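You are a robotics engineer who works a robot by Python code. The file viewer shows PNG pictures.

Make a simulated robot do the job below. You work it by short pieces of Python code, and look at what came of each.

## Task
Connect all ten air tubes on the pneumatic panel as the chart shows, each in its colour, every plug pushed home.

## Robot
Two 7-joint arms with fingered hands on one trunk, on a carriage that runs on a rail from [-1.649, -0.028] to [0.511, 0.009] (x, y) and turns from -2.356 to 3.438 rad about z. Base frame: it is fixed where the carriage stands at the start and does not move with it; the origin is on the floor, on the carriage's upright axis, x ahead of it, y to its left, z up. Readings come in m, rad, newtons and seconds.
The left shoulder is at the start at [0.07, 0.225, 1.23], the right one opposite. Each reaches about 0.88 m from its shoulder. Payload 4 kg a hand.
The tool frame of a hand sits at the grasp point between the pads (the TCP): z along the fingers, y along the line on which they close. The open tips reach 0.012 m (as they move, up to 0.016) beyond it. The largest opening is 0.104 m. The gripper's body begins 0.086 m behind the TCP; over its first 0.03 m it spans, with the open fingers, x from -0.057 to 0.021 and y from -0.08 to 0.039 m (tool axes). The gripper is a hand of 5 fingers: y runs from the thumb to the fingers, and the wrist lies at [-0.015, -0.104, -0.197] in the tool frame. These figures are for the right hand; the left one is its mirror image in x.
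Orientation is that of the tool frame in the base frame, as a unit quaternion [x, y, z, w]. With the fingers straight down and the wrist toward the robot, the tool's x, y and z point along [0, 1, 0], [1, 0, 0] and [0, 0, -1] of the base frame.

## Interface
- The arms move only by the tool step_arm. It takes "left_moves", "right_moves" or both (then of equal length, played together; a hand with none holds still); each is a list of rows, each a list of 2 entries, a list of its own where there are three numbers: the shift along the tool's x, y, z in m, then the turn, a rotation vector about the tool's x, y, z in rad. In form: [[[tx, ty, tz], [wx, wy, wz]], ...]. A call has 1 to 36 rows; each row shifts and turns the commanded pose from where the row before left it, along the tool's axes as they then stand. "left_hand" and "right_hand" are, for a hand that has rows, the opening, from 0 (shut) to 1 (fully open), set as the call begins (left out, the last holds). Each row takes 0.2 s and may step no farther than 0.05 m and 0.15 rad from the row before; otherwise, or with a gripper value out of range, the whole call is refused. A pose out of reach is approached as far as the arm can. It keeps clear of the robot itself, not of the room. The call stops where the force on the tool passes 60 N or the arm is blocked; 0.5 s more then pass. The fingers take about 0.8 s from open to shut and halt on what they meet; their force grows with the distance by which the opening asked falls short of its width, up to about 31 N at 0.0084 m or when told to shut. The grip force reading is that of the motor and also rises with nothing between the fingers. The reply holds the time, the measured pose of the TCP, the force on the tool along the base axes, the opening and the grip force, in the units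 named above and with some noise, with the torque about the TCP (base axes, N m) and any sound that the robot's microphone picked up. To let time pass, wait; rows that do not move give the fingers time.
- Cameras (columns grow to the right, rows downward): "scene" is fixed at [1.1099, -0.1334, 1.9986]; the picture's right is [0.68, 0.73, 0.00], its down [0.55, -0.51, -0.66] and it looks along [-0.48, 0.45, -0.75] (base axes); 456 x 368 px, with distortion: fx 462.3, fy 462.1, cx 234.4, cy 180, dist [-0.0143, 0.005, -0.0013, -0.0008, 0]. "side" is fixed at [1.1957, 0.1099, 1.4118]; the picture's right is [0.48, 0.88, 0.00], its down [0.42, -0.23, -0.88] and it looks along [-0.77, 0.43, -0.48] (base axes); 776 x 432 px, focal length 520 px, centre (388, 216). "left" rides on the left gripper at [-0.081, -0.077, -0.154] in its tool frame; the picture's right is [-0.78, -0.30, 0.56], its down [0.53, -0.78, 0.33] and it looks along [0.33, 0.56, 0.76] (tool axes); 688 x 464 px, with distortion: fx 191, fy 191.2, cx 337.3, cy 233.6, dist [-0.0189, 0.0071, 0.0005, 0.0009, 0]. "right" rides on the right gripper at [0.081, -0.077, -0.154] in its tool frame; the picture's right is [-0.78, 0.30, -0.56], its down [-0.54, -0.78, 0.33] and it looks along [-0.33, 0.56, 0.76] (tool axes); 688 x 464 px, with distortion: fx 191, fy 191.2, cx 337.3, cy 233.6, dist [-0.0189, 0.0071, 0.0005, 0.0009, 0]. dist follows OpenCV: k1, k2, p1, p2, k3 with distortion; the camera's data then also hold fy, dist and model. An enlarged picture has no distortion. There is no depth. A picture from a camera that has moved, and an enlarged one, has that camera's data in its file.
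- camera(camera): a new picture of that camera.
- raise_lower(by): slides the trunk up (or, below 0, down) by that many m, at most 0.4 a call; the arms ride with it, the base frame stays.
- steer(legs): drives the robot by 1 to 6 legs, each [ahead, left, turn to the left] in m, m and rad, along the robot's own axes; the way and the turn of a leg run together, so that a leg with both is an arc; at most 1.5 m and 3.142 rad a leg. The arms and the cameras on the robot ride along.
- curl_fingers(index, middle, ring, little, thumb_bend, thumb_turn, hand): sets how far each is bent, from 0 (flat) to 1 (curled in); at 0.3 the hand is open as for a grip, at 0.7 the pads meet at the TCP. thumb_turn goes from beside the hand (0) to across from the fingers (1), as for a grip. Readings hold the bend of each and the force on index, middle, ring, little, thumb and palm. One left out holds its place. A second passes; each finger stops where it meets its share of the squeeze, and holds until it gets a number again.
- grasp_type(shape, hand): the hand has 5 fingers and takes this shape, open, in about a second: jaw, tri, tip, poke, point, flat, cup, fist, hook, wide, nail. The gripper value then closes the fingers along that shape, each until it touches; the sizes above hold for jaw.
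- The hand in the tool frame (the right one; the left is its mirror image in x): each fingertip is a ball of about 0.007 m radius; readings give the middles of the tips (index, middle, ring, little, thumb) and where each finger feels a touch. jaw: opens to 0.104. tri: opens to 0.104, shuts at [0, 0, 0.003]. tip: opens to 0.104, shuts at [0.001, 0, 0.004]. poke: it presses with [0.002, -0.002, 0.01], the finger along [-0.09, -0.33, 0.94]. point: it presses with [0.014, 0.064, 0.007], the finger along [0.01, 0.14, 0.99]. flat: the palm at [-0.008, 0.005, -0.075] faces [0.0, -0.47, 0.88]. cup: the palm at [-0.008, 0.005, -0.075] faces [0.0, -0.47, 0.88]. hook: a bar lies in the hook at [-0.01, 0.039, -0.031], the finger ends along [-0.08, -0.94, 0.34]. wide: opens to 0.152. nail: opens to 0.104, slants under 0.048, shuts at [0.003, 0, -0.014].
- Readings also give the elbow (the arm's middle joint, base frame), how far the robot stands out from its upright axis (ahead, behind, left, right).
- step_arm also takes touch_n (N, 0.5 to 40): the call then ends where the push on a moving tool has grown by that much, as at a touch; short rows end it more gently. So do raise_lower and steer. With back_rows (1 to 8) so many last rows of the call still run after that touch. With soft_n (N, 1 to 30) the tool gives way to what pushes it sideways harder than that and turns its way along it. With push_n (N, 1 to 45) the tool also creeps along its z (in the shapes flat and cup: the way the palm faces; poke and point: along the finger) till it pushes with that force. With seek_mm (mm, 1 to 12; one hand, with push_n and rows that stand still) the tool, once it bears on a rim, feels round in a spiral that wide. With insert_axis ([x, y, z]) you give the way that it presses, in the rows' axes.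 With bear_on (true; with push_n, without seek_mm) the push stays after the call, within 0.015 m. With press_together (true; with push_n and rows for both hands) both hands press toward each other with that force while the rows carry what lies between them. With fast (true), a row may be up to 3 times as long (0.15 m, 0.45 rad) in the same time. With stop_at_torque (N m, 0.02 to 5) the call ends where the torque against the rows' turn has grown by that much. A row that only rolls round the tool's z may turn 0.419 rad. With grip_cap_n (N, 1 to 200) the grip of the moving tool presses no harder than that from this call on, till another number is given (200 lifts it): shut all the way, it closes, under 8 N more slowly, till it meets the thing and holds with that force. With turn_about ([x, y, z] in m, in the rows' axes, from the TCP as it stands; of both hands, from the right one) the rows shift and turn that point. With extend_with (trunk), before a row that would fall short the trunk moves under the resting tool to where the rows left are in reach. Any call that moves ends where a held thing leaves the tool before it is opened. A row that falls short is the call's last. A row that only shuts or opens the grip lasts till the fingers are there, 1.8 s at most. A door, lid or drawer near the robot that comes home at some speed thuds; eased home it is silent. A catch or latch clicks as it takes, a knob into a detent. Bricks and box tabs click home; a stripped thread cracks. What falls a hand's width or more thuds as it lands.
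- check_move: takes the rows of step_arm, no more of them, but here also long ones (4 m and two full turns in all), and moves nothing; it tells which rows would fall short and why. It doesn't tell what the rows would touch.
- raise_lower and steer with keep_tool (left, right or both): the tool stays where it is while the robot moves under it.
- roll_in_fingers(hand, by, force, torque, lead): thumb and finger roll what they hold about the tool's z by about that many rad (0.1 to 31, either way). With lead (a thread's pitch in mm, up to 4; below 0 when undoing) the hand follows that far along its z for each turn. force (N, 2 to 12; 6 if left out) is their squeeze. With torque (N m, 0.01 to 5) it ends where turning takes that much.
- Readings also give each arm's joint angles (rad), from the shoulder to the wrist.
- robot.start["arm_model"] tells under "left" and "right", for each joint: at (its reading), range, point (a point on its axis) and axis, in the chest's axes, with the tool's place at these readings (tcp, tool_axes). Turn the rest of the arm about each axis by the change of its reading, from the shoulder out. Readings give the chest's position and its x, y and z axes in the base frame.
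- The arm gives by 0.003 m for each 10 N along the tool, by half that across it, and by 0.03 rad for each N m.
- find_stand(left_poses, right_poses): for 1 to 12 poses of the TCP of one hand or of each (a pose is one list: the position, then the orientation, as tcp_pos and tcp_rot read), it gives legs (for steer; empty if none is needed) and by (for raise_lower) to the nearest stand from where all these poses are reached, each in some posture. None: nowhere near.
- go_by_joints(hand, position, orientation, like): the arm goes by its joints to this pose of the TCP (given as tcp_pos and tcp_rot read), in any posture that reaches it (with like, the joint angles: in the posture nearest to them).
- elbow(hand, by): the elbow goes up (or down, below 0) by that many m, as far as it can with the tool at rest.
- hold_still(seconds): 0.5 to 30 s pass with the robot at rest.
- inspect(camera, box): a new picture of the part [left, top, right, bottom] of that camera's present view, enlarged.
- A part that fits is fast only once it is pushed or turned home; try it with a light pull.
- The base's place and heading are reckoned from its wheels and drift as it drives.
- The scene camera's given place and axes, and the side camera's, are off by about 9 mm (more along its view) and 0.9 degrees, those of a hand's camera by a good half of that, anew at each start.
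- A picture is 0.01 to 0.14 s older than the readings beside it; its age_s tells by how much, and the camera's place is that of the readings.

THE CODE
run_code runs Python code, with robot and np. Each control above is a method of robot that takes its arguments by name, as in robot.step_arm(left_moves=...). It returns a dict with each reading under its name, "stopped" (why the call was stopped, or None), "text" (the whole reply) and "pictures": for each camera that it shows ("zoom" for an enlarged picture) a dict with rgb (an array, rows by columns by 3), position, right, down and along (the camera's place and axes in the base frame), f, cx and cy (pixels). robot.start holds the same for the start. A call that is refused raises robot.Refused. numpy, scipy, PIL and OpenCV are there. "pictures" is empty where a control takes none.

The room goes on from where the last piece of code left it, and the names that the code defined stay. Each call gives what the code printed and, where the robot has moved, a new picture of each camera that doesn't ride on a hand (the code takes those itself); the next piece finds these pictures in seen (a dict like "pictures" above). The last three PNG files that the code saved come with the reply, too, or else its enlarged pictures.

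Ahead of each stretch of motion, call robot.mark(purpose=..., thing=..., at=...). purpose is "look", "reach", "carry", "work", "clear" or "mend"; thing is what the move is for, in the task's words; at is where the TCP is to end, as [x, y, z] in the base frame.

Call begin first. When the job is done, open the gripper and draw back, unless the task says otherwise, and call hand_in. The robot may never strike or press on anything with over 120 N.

Request:
begin()

```text
The code runs in /workdir/runs/start0.
t: 0.0
left_tcp_pos: [0.1923, 0.5963, 1.1126]
left_tcp_rot: [0.707, 0.707, 0.0, 0.0]
left_wrist_force: [0.4, 0.1, -0.3]
left_wrist_torque: [0.0, 0.02, -0.02]
left_opening: 0.1037
left_finger_force: 0.1
left_shape: jaw
left_bend: [0.3, 0.3, 0.3, 0.3, 0.3, 0.97]
left_finger forces: [0.0, 0.0, 0.0, 0.0, 0.0, 0.1]
left_fingertips: [[-0.0062, 0.058, 0.0031], [0.0103, 0.0592, 0.0047], [0.0273, 0.0601, 0.0003], [0.043, 0.0577, -0.0187], [0.0001, -0.0588, 0.0022]]
left_joint angles: [-0.887, 0.792, 1.726, 1.986, 1.62, -1.749, -0.361]
left_elbow: [-0.106, 0.483, 1.0905]
right_tcp_pos: [0.6131, 0.1212, 1.0785]
right_tcp_rot: [0.707, 0.707, 0.0, 0.0]
right_wrist_force: [-0.6, 1.0, 0.0]
right_wrist_torque: [0.0, 0.01, 0.03]
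right_opening: 0.1036
right_finger_force: 0.1
right_shape: jaw
right_bend: [0.3, 0.3, 0.3, 0.3, 0.3, 0.97]
right_finger forces: [0.1, 0.0, 0.0, 0.0, 0.0, 0.0]
right_fingertips: [[0.0053, 0.0575, 0.0034], [-0.0111, 0.0588, 0.0045], [-0.027, 0.0587, 0.0006], [-0.0428, 0.0568, -0.0184], [-0.0003, -0.0594, 0.0024]]
right_joint angles: [1.688, -0.021, -1.588, 1.292, -2.08, 1.426, -1.787]
right_elbow: [0.406, -0.1978, 1.2676]
trunk travel left (down, up): [-0.725, 0.215]
robot x, y, heading: [0.0003, -0.0014, -0.0]
stands out: [0.733, 1.871, 0.658, 0.281]
chest position: [-0.0008, 0.0006, 1.2294]
chest axes: [[1.0, 0.0, 0.0], [0.0, 1.0, 0.0], [0.0, 0.0, 1.0]]
at 0 s; pictures: scene, side
```

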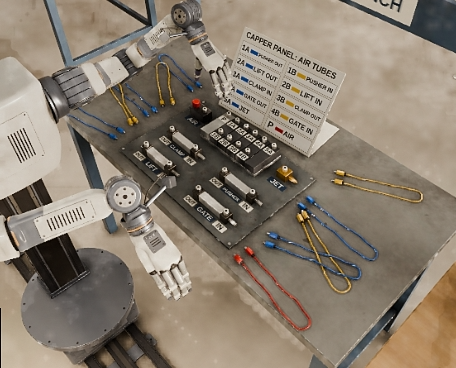

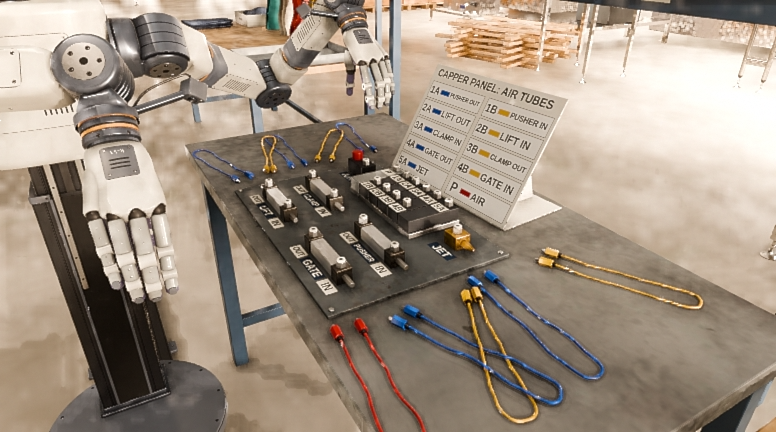

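```python
import numpy as np, cv2
from PIL import Image
print(robot.start.keys())
print(robot.start['arm_model'])
for k,v in robot.start['pictures'].items():
    print(k,{a:b for a,b in v.items() if a!='rgb'})
r=robot.inspect(camera='side',box=[380,50,590,240])
print({a:b for a,b in r['pictures']['zoom'].items() if a!='rgb'}, r['pictures']['zoom']['rgb'].shape)
r=robot.inspect(camera='side',box=[230,130,510,320])
```

```text
dict_keys(['stopped', 'text', 't', 'left_tcp_pos', 'left_tcp_rot', 'left_wrist_force', 'left_wrist_torque', 'left_opening', 'left_finger_force', 'left_shape', 'left_bend', 'left_finger forces', 'left_fingertips', 'left_joint angles', 'left_elbow', 'right_tcp_pos', 'right_tcp_rot', 'right_wrist_force', 'right_wrist_torque', 'right_opening', 'right_finger_force', 'right_shape', 'right_bend', 'right_finger forces', 'right_fingertips', 'right_joint angles', 'right_elbow', 'trunk travel left (down, up)', 'robot x, y, heading', 'stands out', 'chest position', 'chest axes', 'pictures', 'arm_model'])
{'left': {'at': [-0.8861, 0.79168, 1.72578, 1.98671, 1.61984, -1.74865, -0.36093], 'range': [[-1.15192, 2.96706], [-0.40143, 2.56563], [-2.56563, 2.56563], [0.03491, 2.51327], [-2.86234, 2.86234], [-2.00713, 2.00713], [-3.00197, 3.00197]], 'point': [[0.07, 0.155, 0.0], [0.07, 0.225, 0.0], [0.0145, 0.2976, -0.0453], [-0.1062, 0.4808, -0.1398], [-0.0481, 0.535, -0.0722], [0.0887, 0.6107, 0.0792], [0.1218, 0.6107, 0.0353]], 'axis': [[0.0, -1.0, 0.0], [0.6324, 0.0, -0.7746], [0.5443, -0.7115, 0.4444], [0.7099, 0.1084, -0.6959], [-0.6288, -0.3476, -0.6956], [0.2821, -0.9355, 0.2125], [-0.6019, -0.0001, 0.7985]], 'slides': [False, False, False, False, False, False, False], 'tcp': [0.1932, 0.5957, -0.118], 'tool_axes': [[-0.0001, 1.0, 0.0001], [1.0, 0.0001, 0.0002], [0.0002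, 0.0001, -1.0]]}, 'right': {'at': [1.68791, -0.02025, -1.58842, 1.29207, -2.08078, 1.42646, -1.78739], 'range': [[-1.15192, 2.96706], [-0.40143, 2.56563], [-2.56563, 2.56563], [0.03491, 2.51327], [-2.86234, 2.86234], [-2.00713, 2.00713], [-3.00197, 3.00197]], 'point': [[0.07, -0.155, 0.0], [0.07, -0.225, 0.0], [0.1713, -0.2229, 0.0119], [0.4072, -0.1981, 0.0393], [0.4526, -0.1042, 0.043], [0.5083, 0.1061, 0.0459], [0.5414, 0.1061, 0.0019]], 'axis': [[0.0, -1.0, 0.0], [0.1169, 0.0, -0.9931], [0.9929, 0.0203, 0.1168], [-0.1172, 0.0176, 0.993], [0.2558, 0.9666, 0.0131], [-0.7803, 0.2145, -0.5875], [0.6016, 0.0004, -0.7988]], 'slides': [False, False, False, False, False, False, False], 'tcp': [0.6126, 0.1212, -0.1514], 'tool_axes': [[-0.0007, 1.0, 0.0], [1.0, 0.0007, -0.0003], [-0.0003, 0.0, -1.0]]}}
scene {'position': array([ 1.1099, -0.1334,  1.9986]), 'right': array([0.6792, 0.734 , 0.    ]), 'down': array([ 0.5517, -0.5105, -0.6596]), 'along': array([-0.4841,  0.448 , -0.7516]), 'f': 462.3, 'cx': 234.4, 'cy': 180.0, 'fy': 462.1, 'dist': array([-0.0143,  0.005 , -0.0013, -0.0008,  0.    ]), 'model': 'radial', 'age_s': 0.082}
right {'position': array([0.5361, 0.2021, 1.2329]), 'right': array([ 0.2976, -0.775 ,  0.5575]), 'down': array([-0.7752, -0.537 , -0.3328]), 'along': array([ 0.5573, -0.3332, -0.7605]), 'f': 191.0, 'cx': 337.3, 'cy': 233.6, 'fy': 191.2, 'dist': array([-0.0189,  0.0071,  0.0005,  0.0009,  0.    ]), 'model': 'radial', 'age_s': 0.104}
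left {'position': array([0.1153, 0.5142, 1.2657]), 'right': array([-0.2958, -0.7767, -0.5561]), 'down': array([-0.7775,  0.5339, -0.3323]), 'along': array([ 0.555 ,  0.334 , -0.7618]), 'f': 191.0, 'cx': 337.3, 'cy': 233.6, 'fy': 191.2, 'dist': array([-0.0189,  0.0071,  0.0005,  0.0009,  0.    ]), 'model': 'radial', 'age_s': 0.101}
side {'position': array([1.1957, 0.1099, 1.4118]), 'right': array([0.484 , 0.8751, 0.    ]), 'down': array([ 0.4182, -0.2313, -0.8784]), 'along': array([-0.7687,  0.4251, -0.4779]), 'f': 519.6, 'cx': 388.0, 'cy': 216.0, 'age_s': 0.095}
{'position': array([1.1957, 0.1099, 1.4118]), 'right': array([0.484 , 0.8751, 0.    ]), 'down': array([ 0.4182, -0.2313, -0.8784]), 'along': array([-0.7687,  0.4251, -0.4779]), 'f': 1181.4, 'cx': 167.5, 'cy': 377.4, 'age_s': 0.095} (432, 776, 3)
at 0 s; pictures: 002_zoom.png, 003_zoom.png
```

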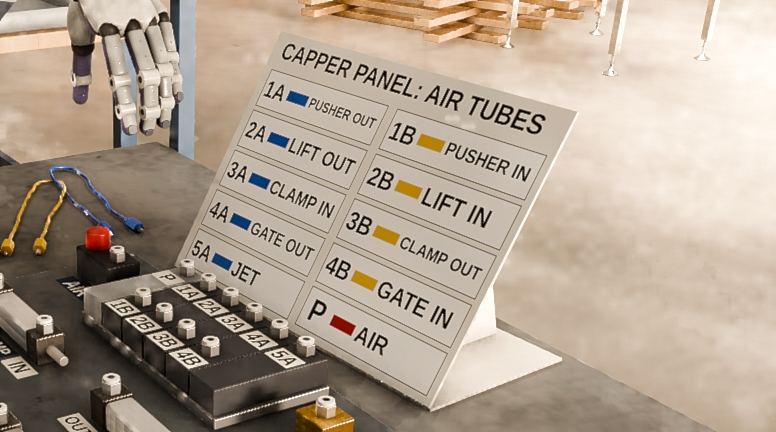

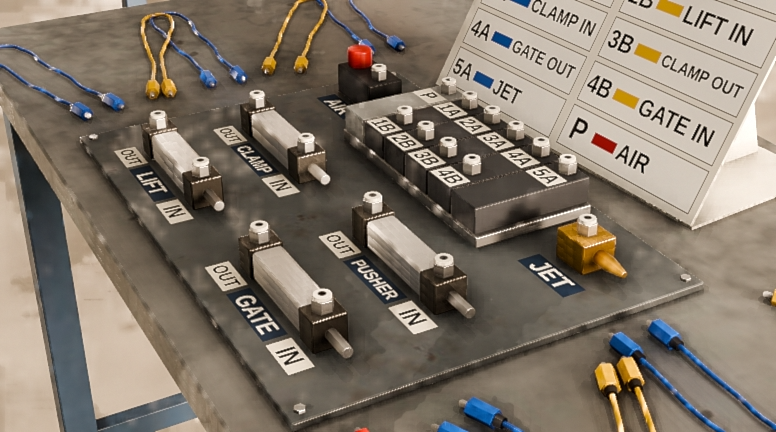

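```python
def save(p,name):
    Image.fromarray(p['rgb']).save(name)
pl=robot.camera(camera='left')['pictures']['left']; save(pl,'l0.png')
pr=robot.camera(camera='right')['pictures']['right']; save(pr,'r0.png')
r=robot.inspect(camera='side',box=[370,255,530,345]); save(r['pictures']['zoom'],'z.png')
```

```text
at 0 s; pictures: l0.png, r0.png, z.png
```

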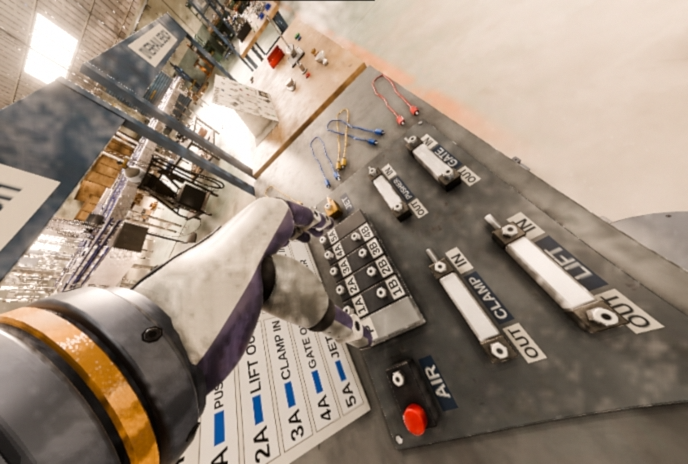

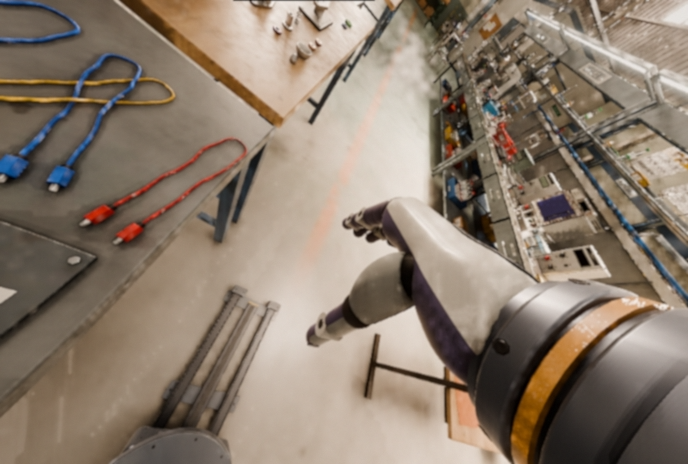

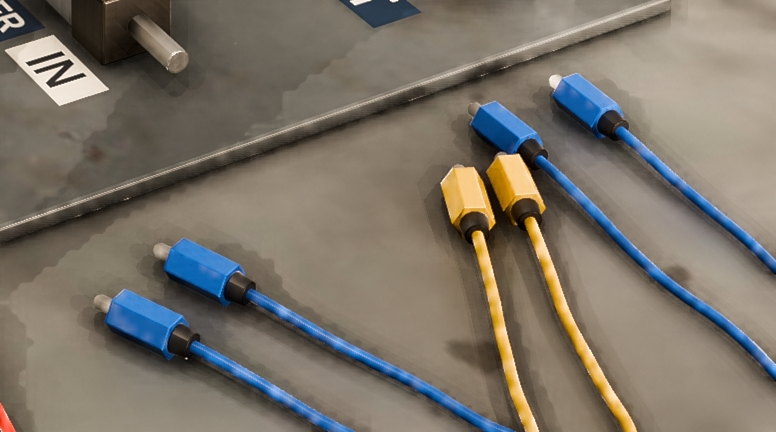

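```python
import pickle, os
from scipy.spatial.transform import Rotation as Rot
P={}
def insp(cam,box,name):
    p=robot.inspect(camera=cam,box=box)['pictures']['zoom']; P[name]=p; save(p,name+'.png'); return p
P['l0']=pl;P['r0']=pr
for nm,b in dict(sc1=[110,90,330,260],sc2=[50,40,210,160],sc3=[220,160,430,340]).items():
    p=insp('scene',b,nm); print(nm,p['rgb'].shape,p['f'],p['cx'],p['cy'])
```

```text
sc1 (373, 456, 3) 956.7 257.5 196.4
sc2 (373, 456, 3) 1315.2 525.2 413.9
sc3 (373, 456, 3) 951.0 40.3 41.0
at 0 s; pictures: sc1.png, sc2.png, sc3.png
```

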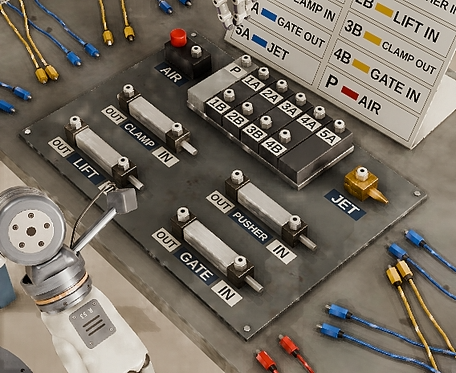

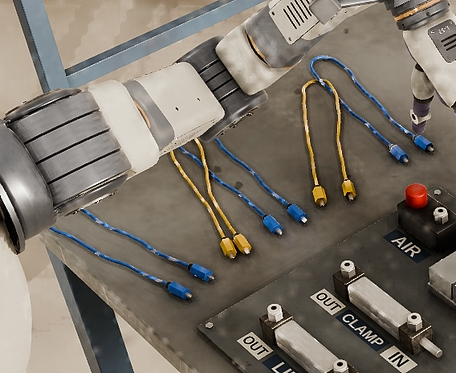

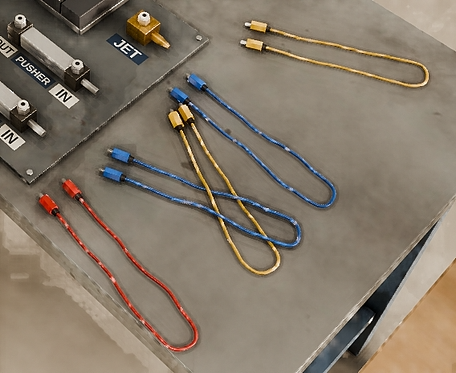

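```python
def ray(p,u,v):
    f=p['f']; fy=p.get('fy',f)
    if 'dist' in p and p['dist'] is not None:
        K=np.array([[f,0,p['cx']],[0,fy,p['cy']],[0,0,1.]])
        x,y=cv2.undistortPoints(np.array([[[u,v]]],float),K,np.array(p['dist'],float))[0,0]
    else: x,y=(u-p['cx'])/f,(v-p['cy'])/fy
    d=p['right']*x+p['down']*y+p['along']; return np.array(p['position']),d/np.linalg.norm(d)
def proj(p,X):
    X=np.atleast_2d(X)-p['position']
    c=np.stack([X@p['right'],X@p['down'],X@p['along']],1)
    f=p['f']; fy=p.get('fy',f)
    K=np.array([[f,0,p['cx']],[0,fy,p['cy']],[0,0,1.]])
    d=np.array(p['dist'],float) if 'dist' in p else np.zeros(5)
    uv,_=cv2.projectPoints(c,np.zeros(3),np.zeros(3),K,d); return uv[:,0]
def onz(p,u,v,z):
    o,d=ray(p,u,v); return o+d*(z-o[2])/d[2]
def tri(rays):
    A=np.zeros((3,3));b=np.zeros(3)
    for o,d in rays:
        M=np.eye(3)-np.outer(d,d);A+=M;b+=M@o
    X=np.linalg.solve(A,b)
    return X,[np.linalg.norm(np.cross(X-o,d)) for o,d in rays]
def mosaic(cam,box,zoom):
    base=robot.start['pictures'][cam]; H,W=base['rgb'].shape[:2]
    F=base['f']*zoom
    l,t,r_,b=box
    out=np.zeros((int((b-t)*zoom),int((r_-l)*zoom),3),np.uint8)
    cx=(base['cx']-l)*zoom; cy=(base['cy']-t)*zoom
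    w=W/zoom;h=H/zoom
    last=None
    y=t
    while y<b:
        x=l
        while x<r_:
            x0=min(x,W-w);y0=min(y,H-h)
            p=robot.inspect(camera=cam,box=[x0,y0,x0+w,y0+h])['pictures']['zoom']; last=p
            s=F/p['f']
            M=np.array([[s,0,cx-s*p['cx']],[0,s,cy-s*p['cy']]])
            im=cv2.warpAffine(p['rgb'],M,(out.shape[1],out.shape[0]),flags=cv2.INTER_CUBIC)
            m=np.zeros(p['rgb'].shape[:2],np.uint8);m[2:-2,2:-2]=1
            m=cv2.warpAffine(m,M,(out.shape[1],out.shape[0]),flags=cv2.INTER_NEAREST)>0
            out[m]=im[m]
            x+=w*0.92
        y+=h*0.92
    return dict(rgb=out,position=last['position'],right=last['right'],down=last['down'],along=last['along'],f=F,cx=cx,cy=cy)
import time;t0=time.time()
P['SIDE']=mosaic('side',[230,130,510,320],5); save(P['SIDE'],'SIDE.png')
P['SCENE']=mosaic('scene',[110,90,330,260],6); save(P['SCENE'],'SCENE.png')
print(time.time()-t0)
```

```text
17.946611404418945
at 0 s; pictures: SIDE.png, SCENE.png
```

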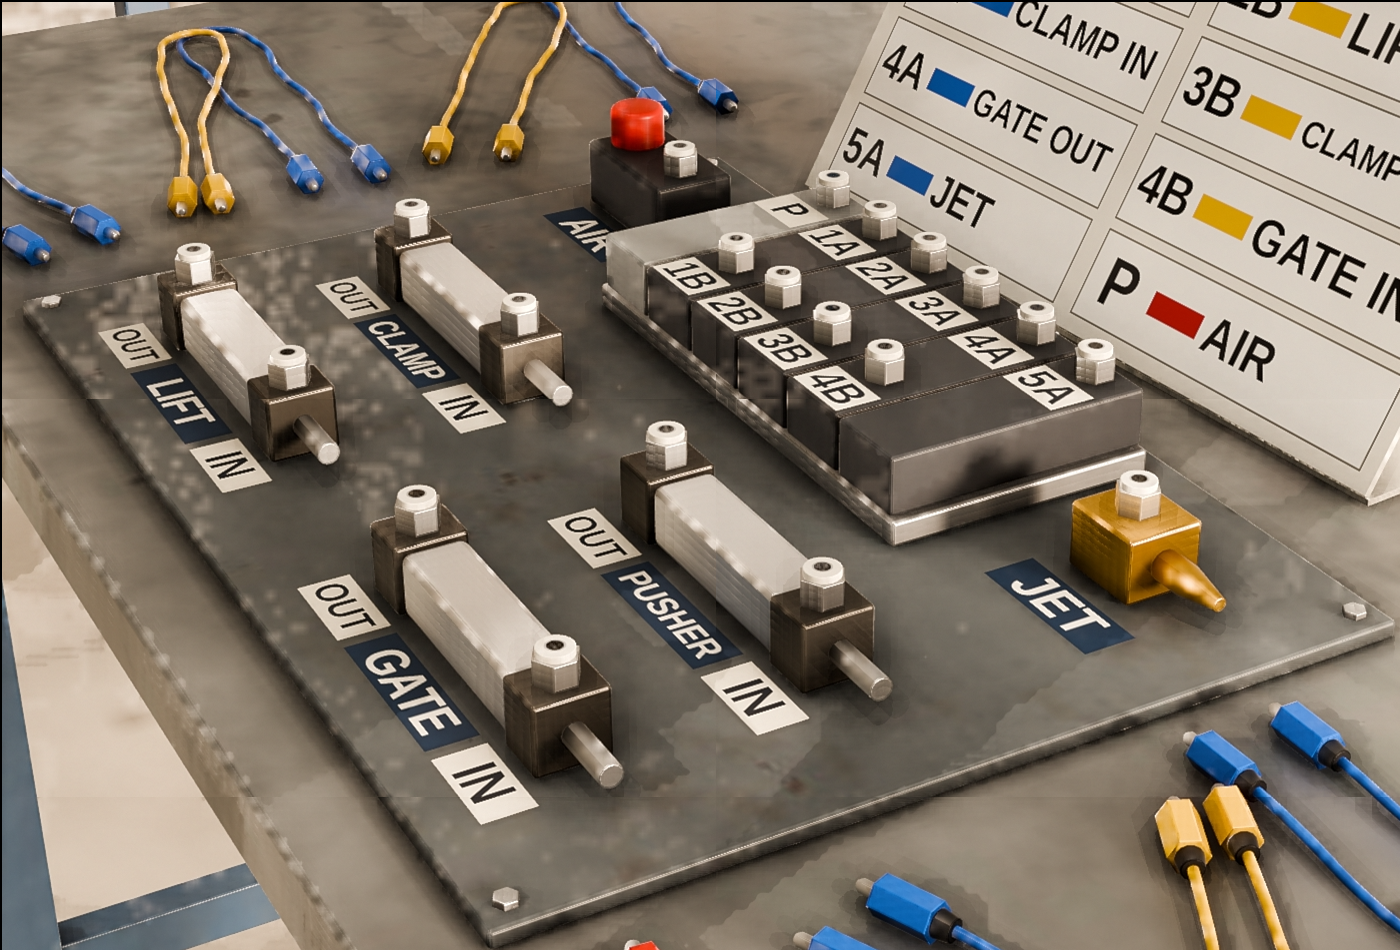

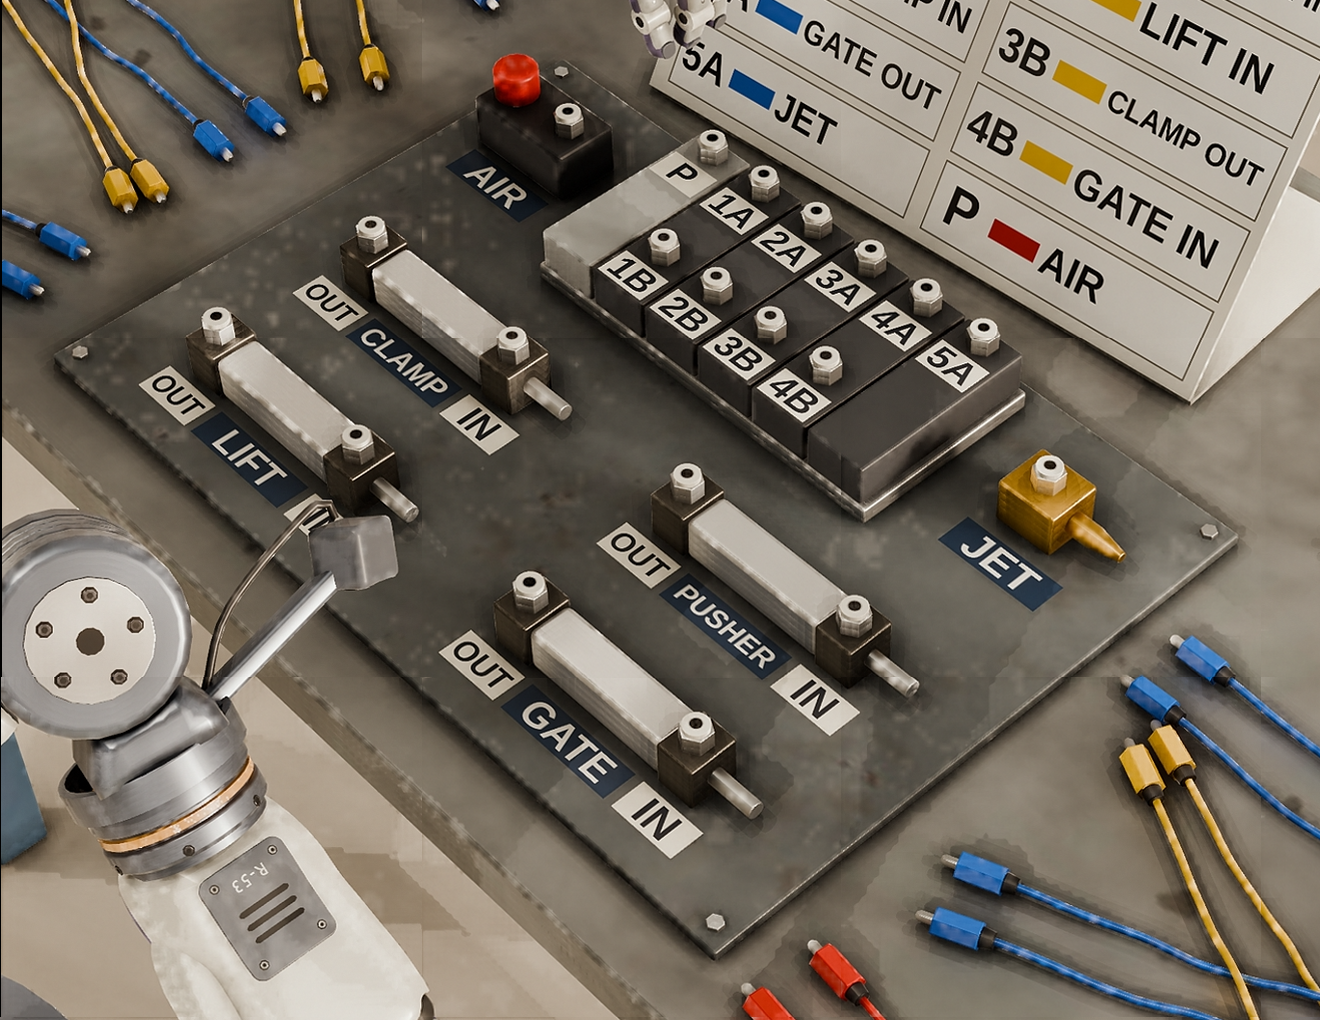

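```python
side_uv={'LIFT_OUT':(193,248),'LIFT_IN':(288,352),'CLAMP_OUT':(411,204),'CLAMP_IN':(519,299),'GATE_OUT':(417,493),'GATE_IN':(555,645),'PUSHER_OUT':(666,429),'PUSHER_IN':(823,566),'AIR':(681,145),'JET':(1139,478),'P':(833,175),'1A':(880,205),'2A':(929,238),'3A':(982,272),'4A':(1037,308),'5A':(1096,346),'1B':(736,238),'2B':(783,272),'3B':(832,308),'4B':(885,346)}
scene_uv={'LIFT_OUT':(216,319),'LIFT_IN':(356,436),'CLAMP_OUT':(371,226),'CLAMP_IN':(512,337),'GATE_OUT':(529,583),'GATE_IN':(696,724),'PUSHER_OUT':(686,474),'PUSHER_IN':(854,607),'AIR':(568,113),'JET':(1050,466),'P':(712,139),'1A':(764,175),'2A':(817,212),'3A':(871,250),'4A':(927,289),'5A':(984,329),'1B':(664,239),'2B':(716,277),'3B':(770,316),'4B':(825,356)}
def darkc(p,uv,r=6):
    g=cv2.cvtColor(p['rgb'],cv2.COLOR_RGB2GRAY).astype(float)
    u,v=uv
    for it in range(3):
        ui,vi=int(round(u)),int(round(v))
        w=g[vi-r:vi+r+1,ui-r:ui+r+1]
        yy,xx=np.mgrid[-r:r+1,-r:r+1]
        th=(w.min()+np.percentile(w,80))/2
        m=np.clip(th-w,0,(th-w.min())*0.6)*((xx**2+yy**2)<=r*r)
        u=ui+(m*xx).sum()/m.sum(); v=vi+(m*yy).sum()/m.sum()
    return u,v
ports0={}
for k in side_uv:
    side_uv[k]=darkc(P['SIDE'],side_uv[k],7); scene_uv[k]=darkc(P['SCENE'],scene_uv[k],8)
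    X,e=tri([ray(P['SIDE'],*side_uv[k]),ray(P['SCENE'],*scene_uv[k])])
    ports0[k]=X; print(k,np.round(side_uv[k],1),np.round(scene_uv[k],1),X.round(4),np.round(e,4))
P['L0']=mosaic('left',[300,130,680,460],4); save(P['L0'],'L0.png')
```

```text
LIFT_OUT [193.1 246.5] [215.6 315.5] [0.0763 0.4098 0.9016] [0.0044 0.0044]
LIFT_IN [287.1 351.4] [355.6 433.7] [0.2034 0.4118 0.9016] [0.0043 0.0043]
CLAMP_OUT [410.5 202.7] [370.2 223.8] [0.0725 0.5218 0.8993] [0.005 0.005]
CLAMP_IN [518.  296.4] [511.4 334.9] [0.2017 0.5225 0.9018] [0.0045 0.0045]
GATE_OUT [416.8 492.9] [529.  581.5] [0.3493 0.4135 0.9028] [0.0036 0.0036]
GATE_IN [554.9 644.7] [695.4 722.9] [0.4769 0.4148 0.9042] [0.0031 0.0031]
PUSHER_OUT [665.6 428.1] [686.6 472.9] [0.3466 0.5249 0.9015] [0.0041 0.0041]
PUSHER_IN [822.8 566.4] [854.2 605.3] [0.4746 0.5263 0.9025] [0.0035 0.0035]
AIR [679.  143.4] [567.3 110.2] [0.0756 0.6695 0.9027] [0.0056 0.0056]
JET [1139.   477.8] [1049.6  464.6] [0.4728 0.6739 0.8994] [0.0043 0.0043]
P [832.9 174.6] [711.9 137.2] [0.1558 0.7151 0.9056] [0.0055 0.0055]
1A [879.5 205. ] [763.2 173.1] [0.2007 0.7154 0.906 ] [0.0054 0.0054]
2A [928.8 237. ] [816. 210.] [0.2458 0.7157 0.9066] [0.0052 0.0052]
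3A [981.3 271. ] [870.3 248. ] [0.2908 0.7161 0.907 ] [0.005 0.005]
4A [1036.6  307. ] [925.9 286.8] [0.3355 0.7165 0.9074] [0.0049 0.0049]
5A [1095.1  345.1] [983.1 326.8] [0.3805 0.7168 0.908 ] [0.0047 0.0047]
1B [736.  237.8] [663.1 236.5] [0.2029 0.6349 0.907 ] [0.005 0.005]
2B [782.2 270.7] [715.8 275.1] [0.2486 0.6345 0.9085] [0.0049 0.0049]
3B [831.9 307.6] [769.9 314.7] [0.2929 0.6354 0.9082] [0.0048 0.0048]
4B [884.2 345.4] [825.3 354.8] [0.3373 0.636  0.9086] [0.0047 0.0047]
at 0 s; pictures: L0.png
```

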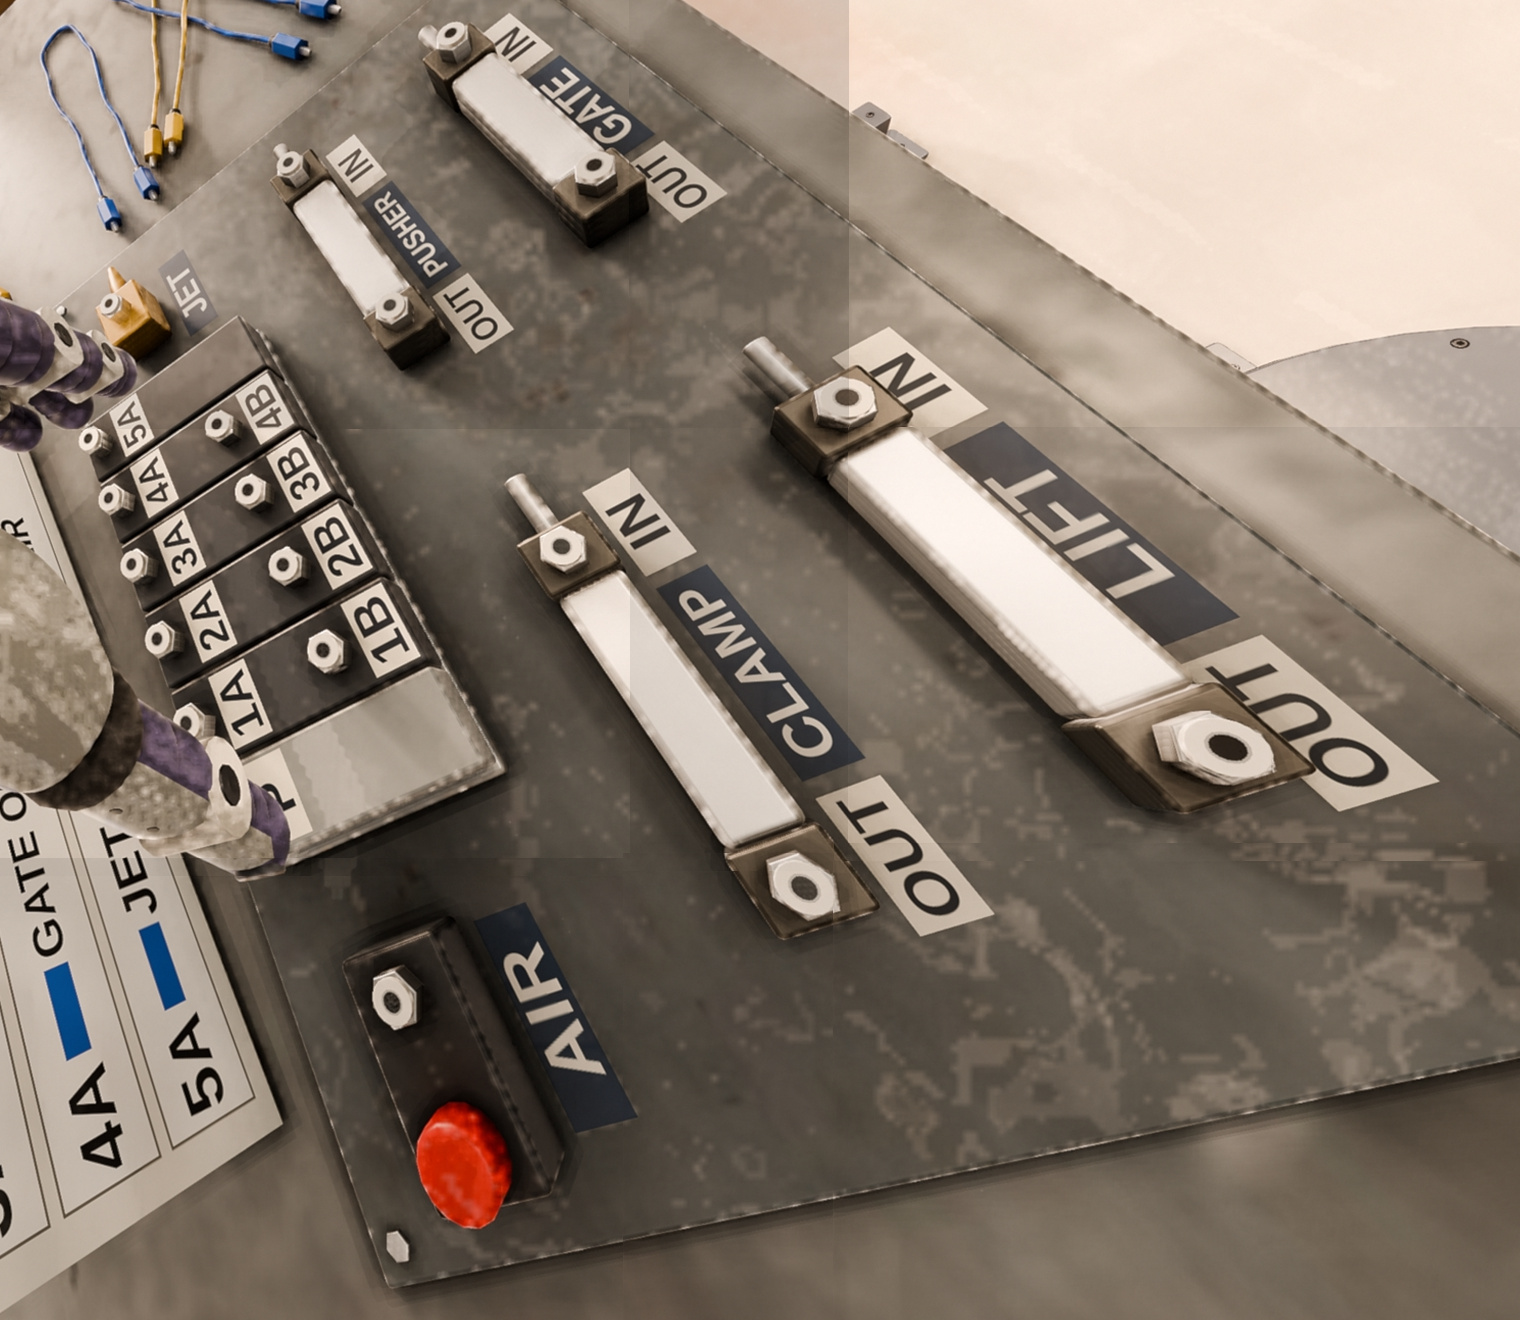

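```python
P['SIDE_R']=mosaic('side',[310,230,720,432],4); save(P['SIDE_R'],'SIDE_R.png')
P['SCENE_R']=mosaic('scene',[220,160,430,340],6); save(P['SCENE_R'],'SCENE_R.png')
P['R0']=mosaic('right',[0,0,260,280],5); save(P['R0'],'R0.png')
```

```text
at 0 s; pictures: SIDE_R.png, SCENE_R.png, R0.png
```

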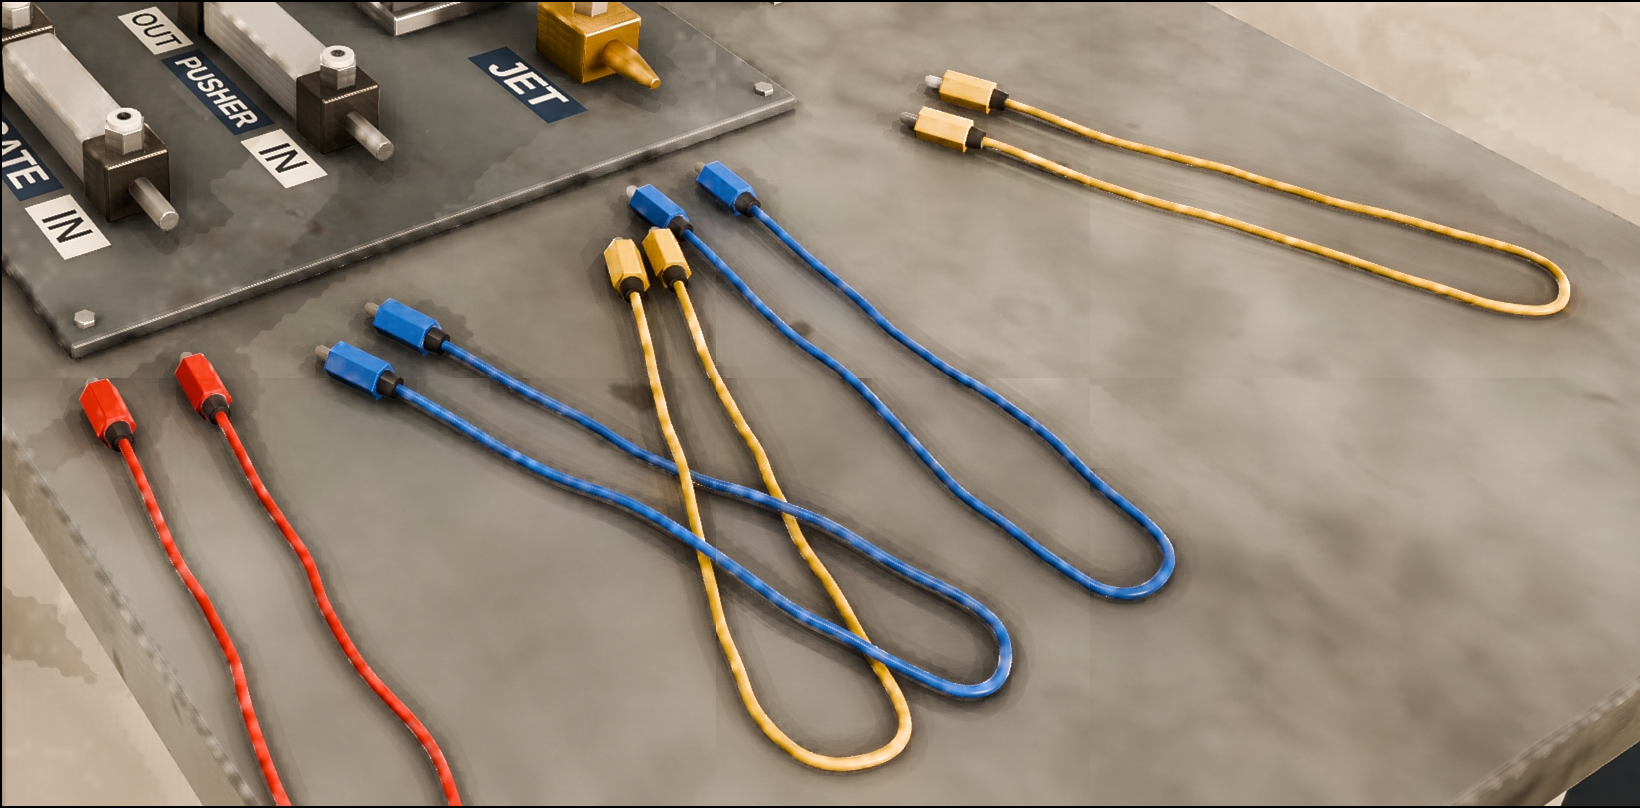

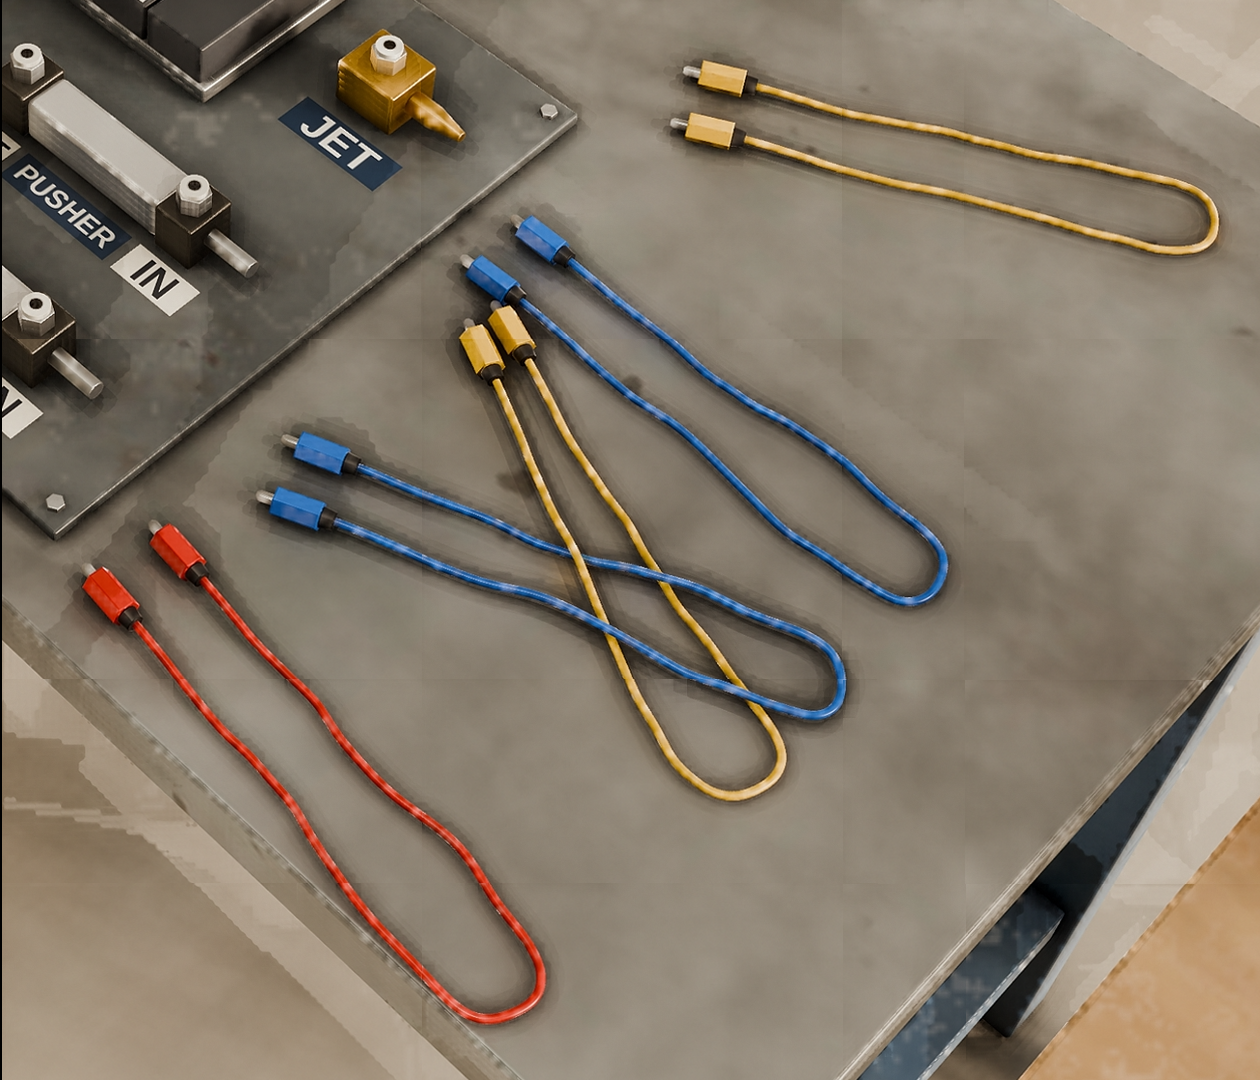

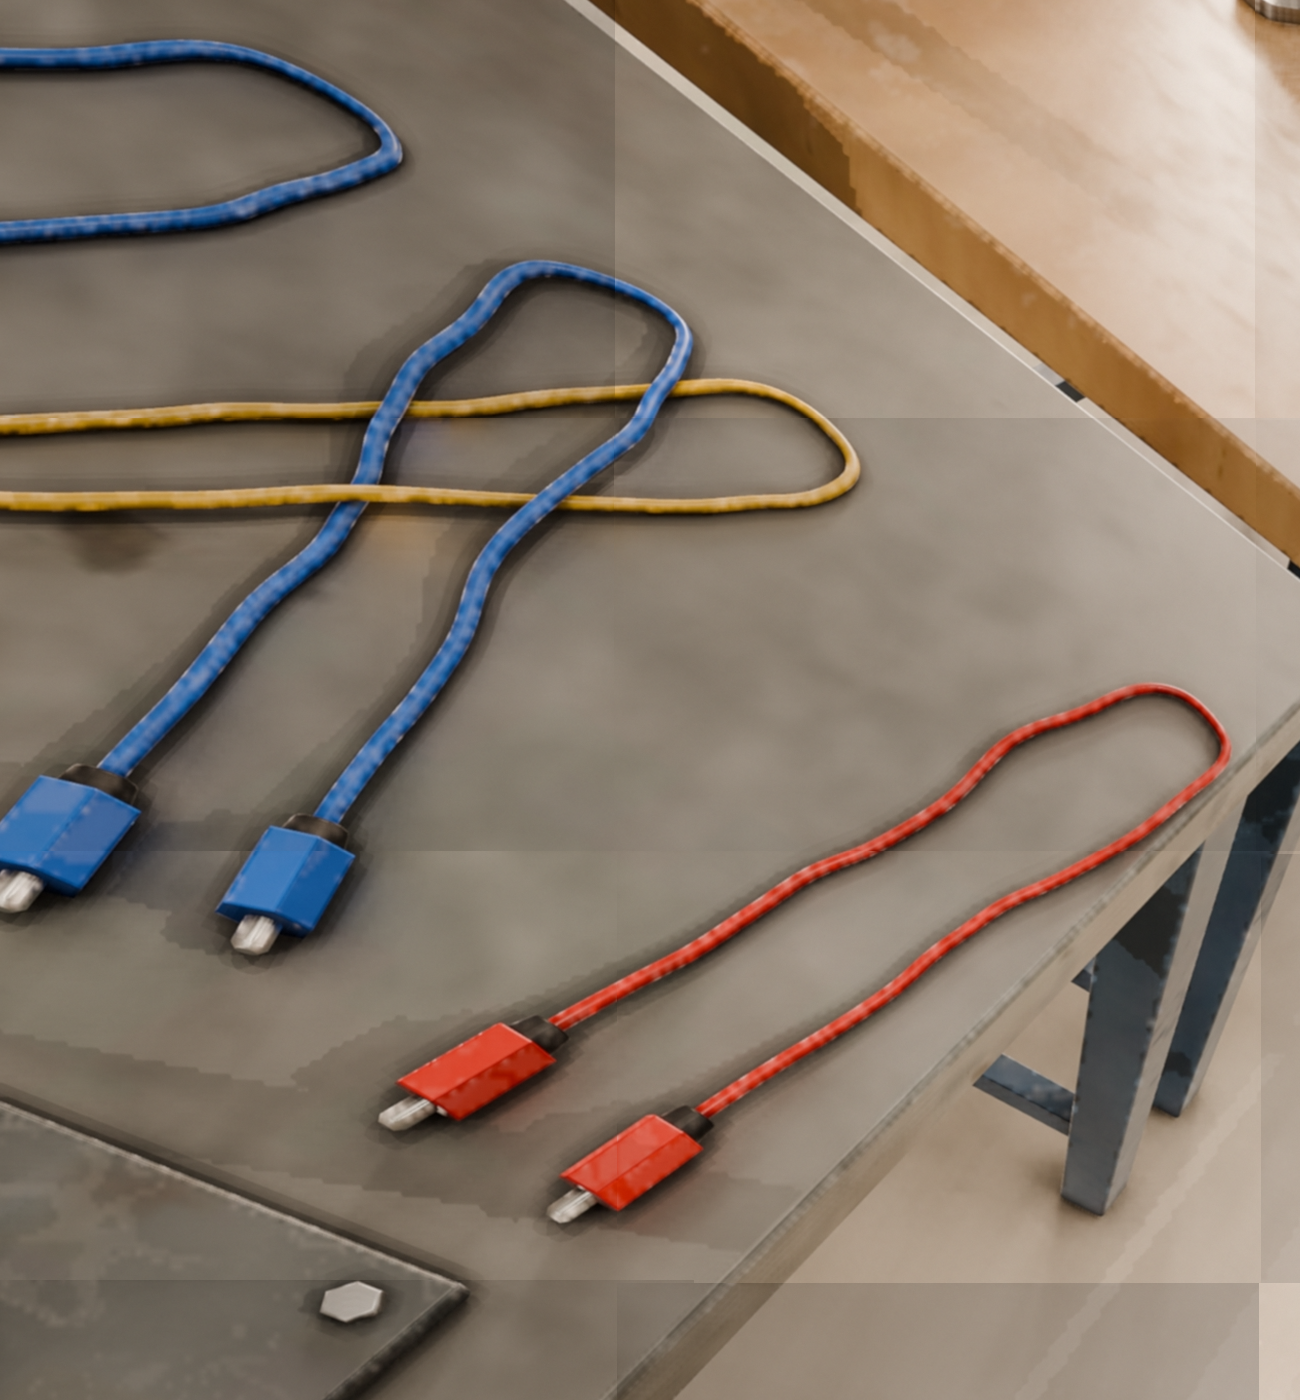

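```python
P['SIDE_L']=mosaic('side',[175,110,400,200],6); save(P['SIDE_L'],'SIDE_L.png')
P['SCENE_L']=mosaic('scene',[50,40,220,160],6); save(P['SCENE_L'],'SCENE_L.png')
P['L0b']=mosaic('left',[290,50,450,210],6); save(P['L0b'],'L0b.png')
```

```text
at 0 s; pictures: SIDE_L.png, SCENE_L.png, L0b.png
```

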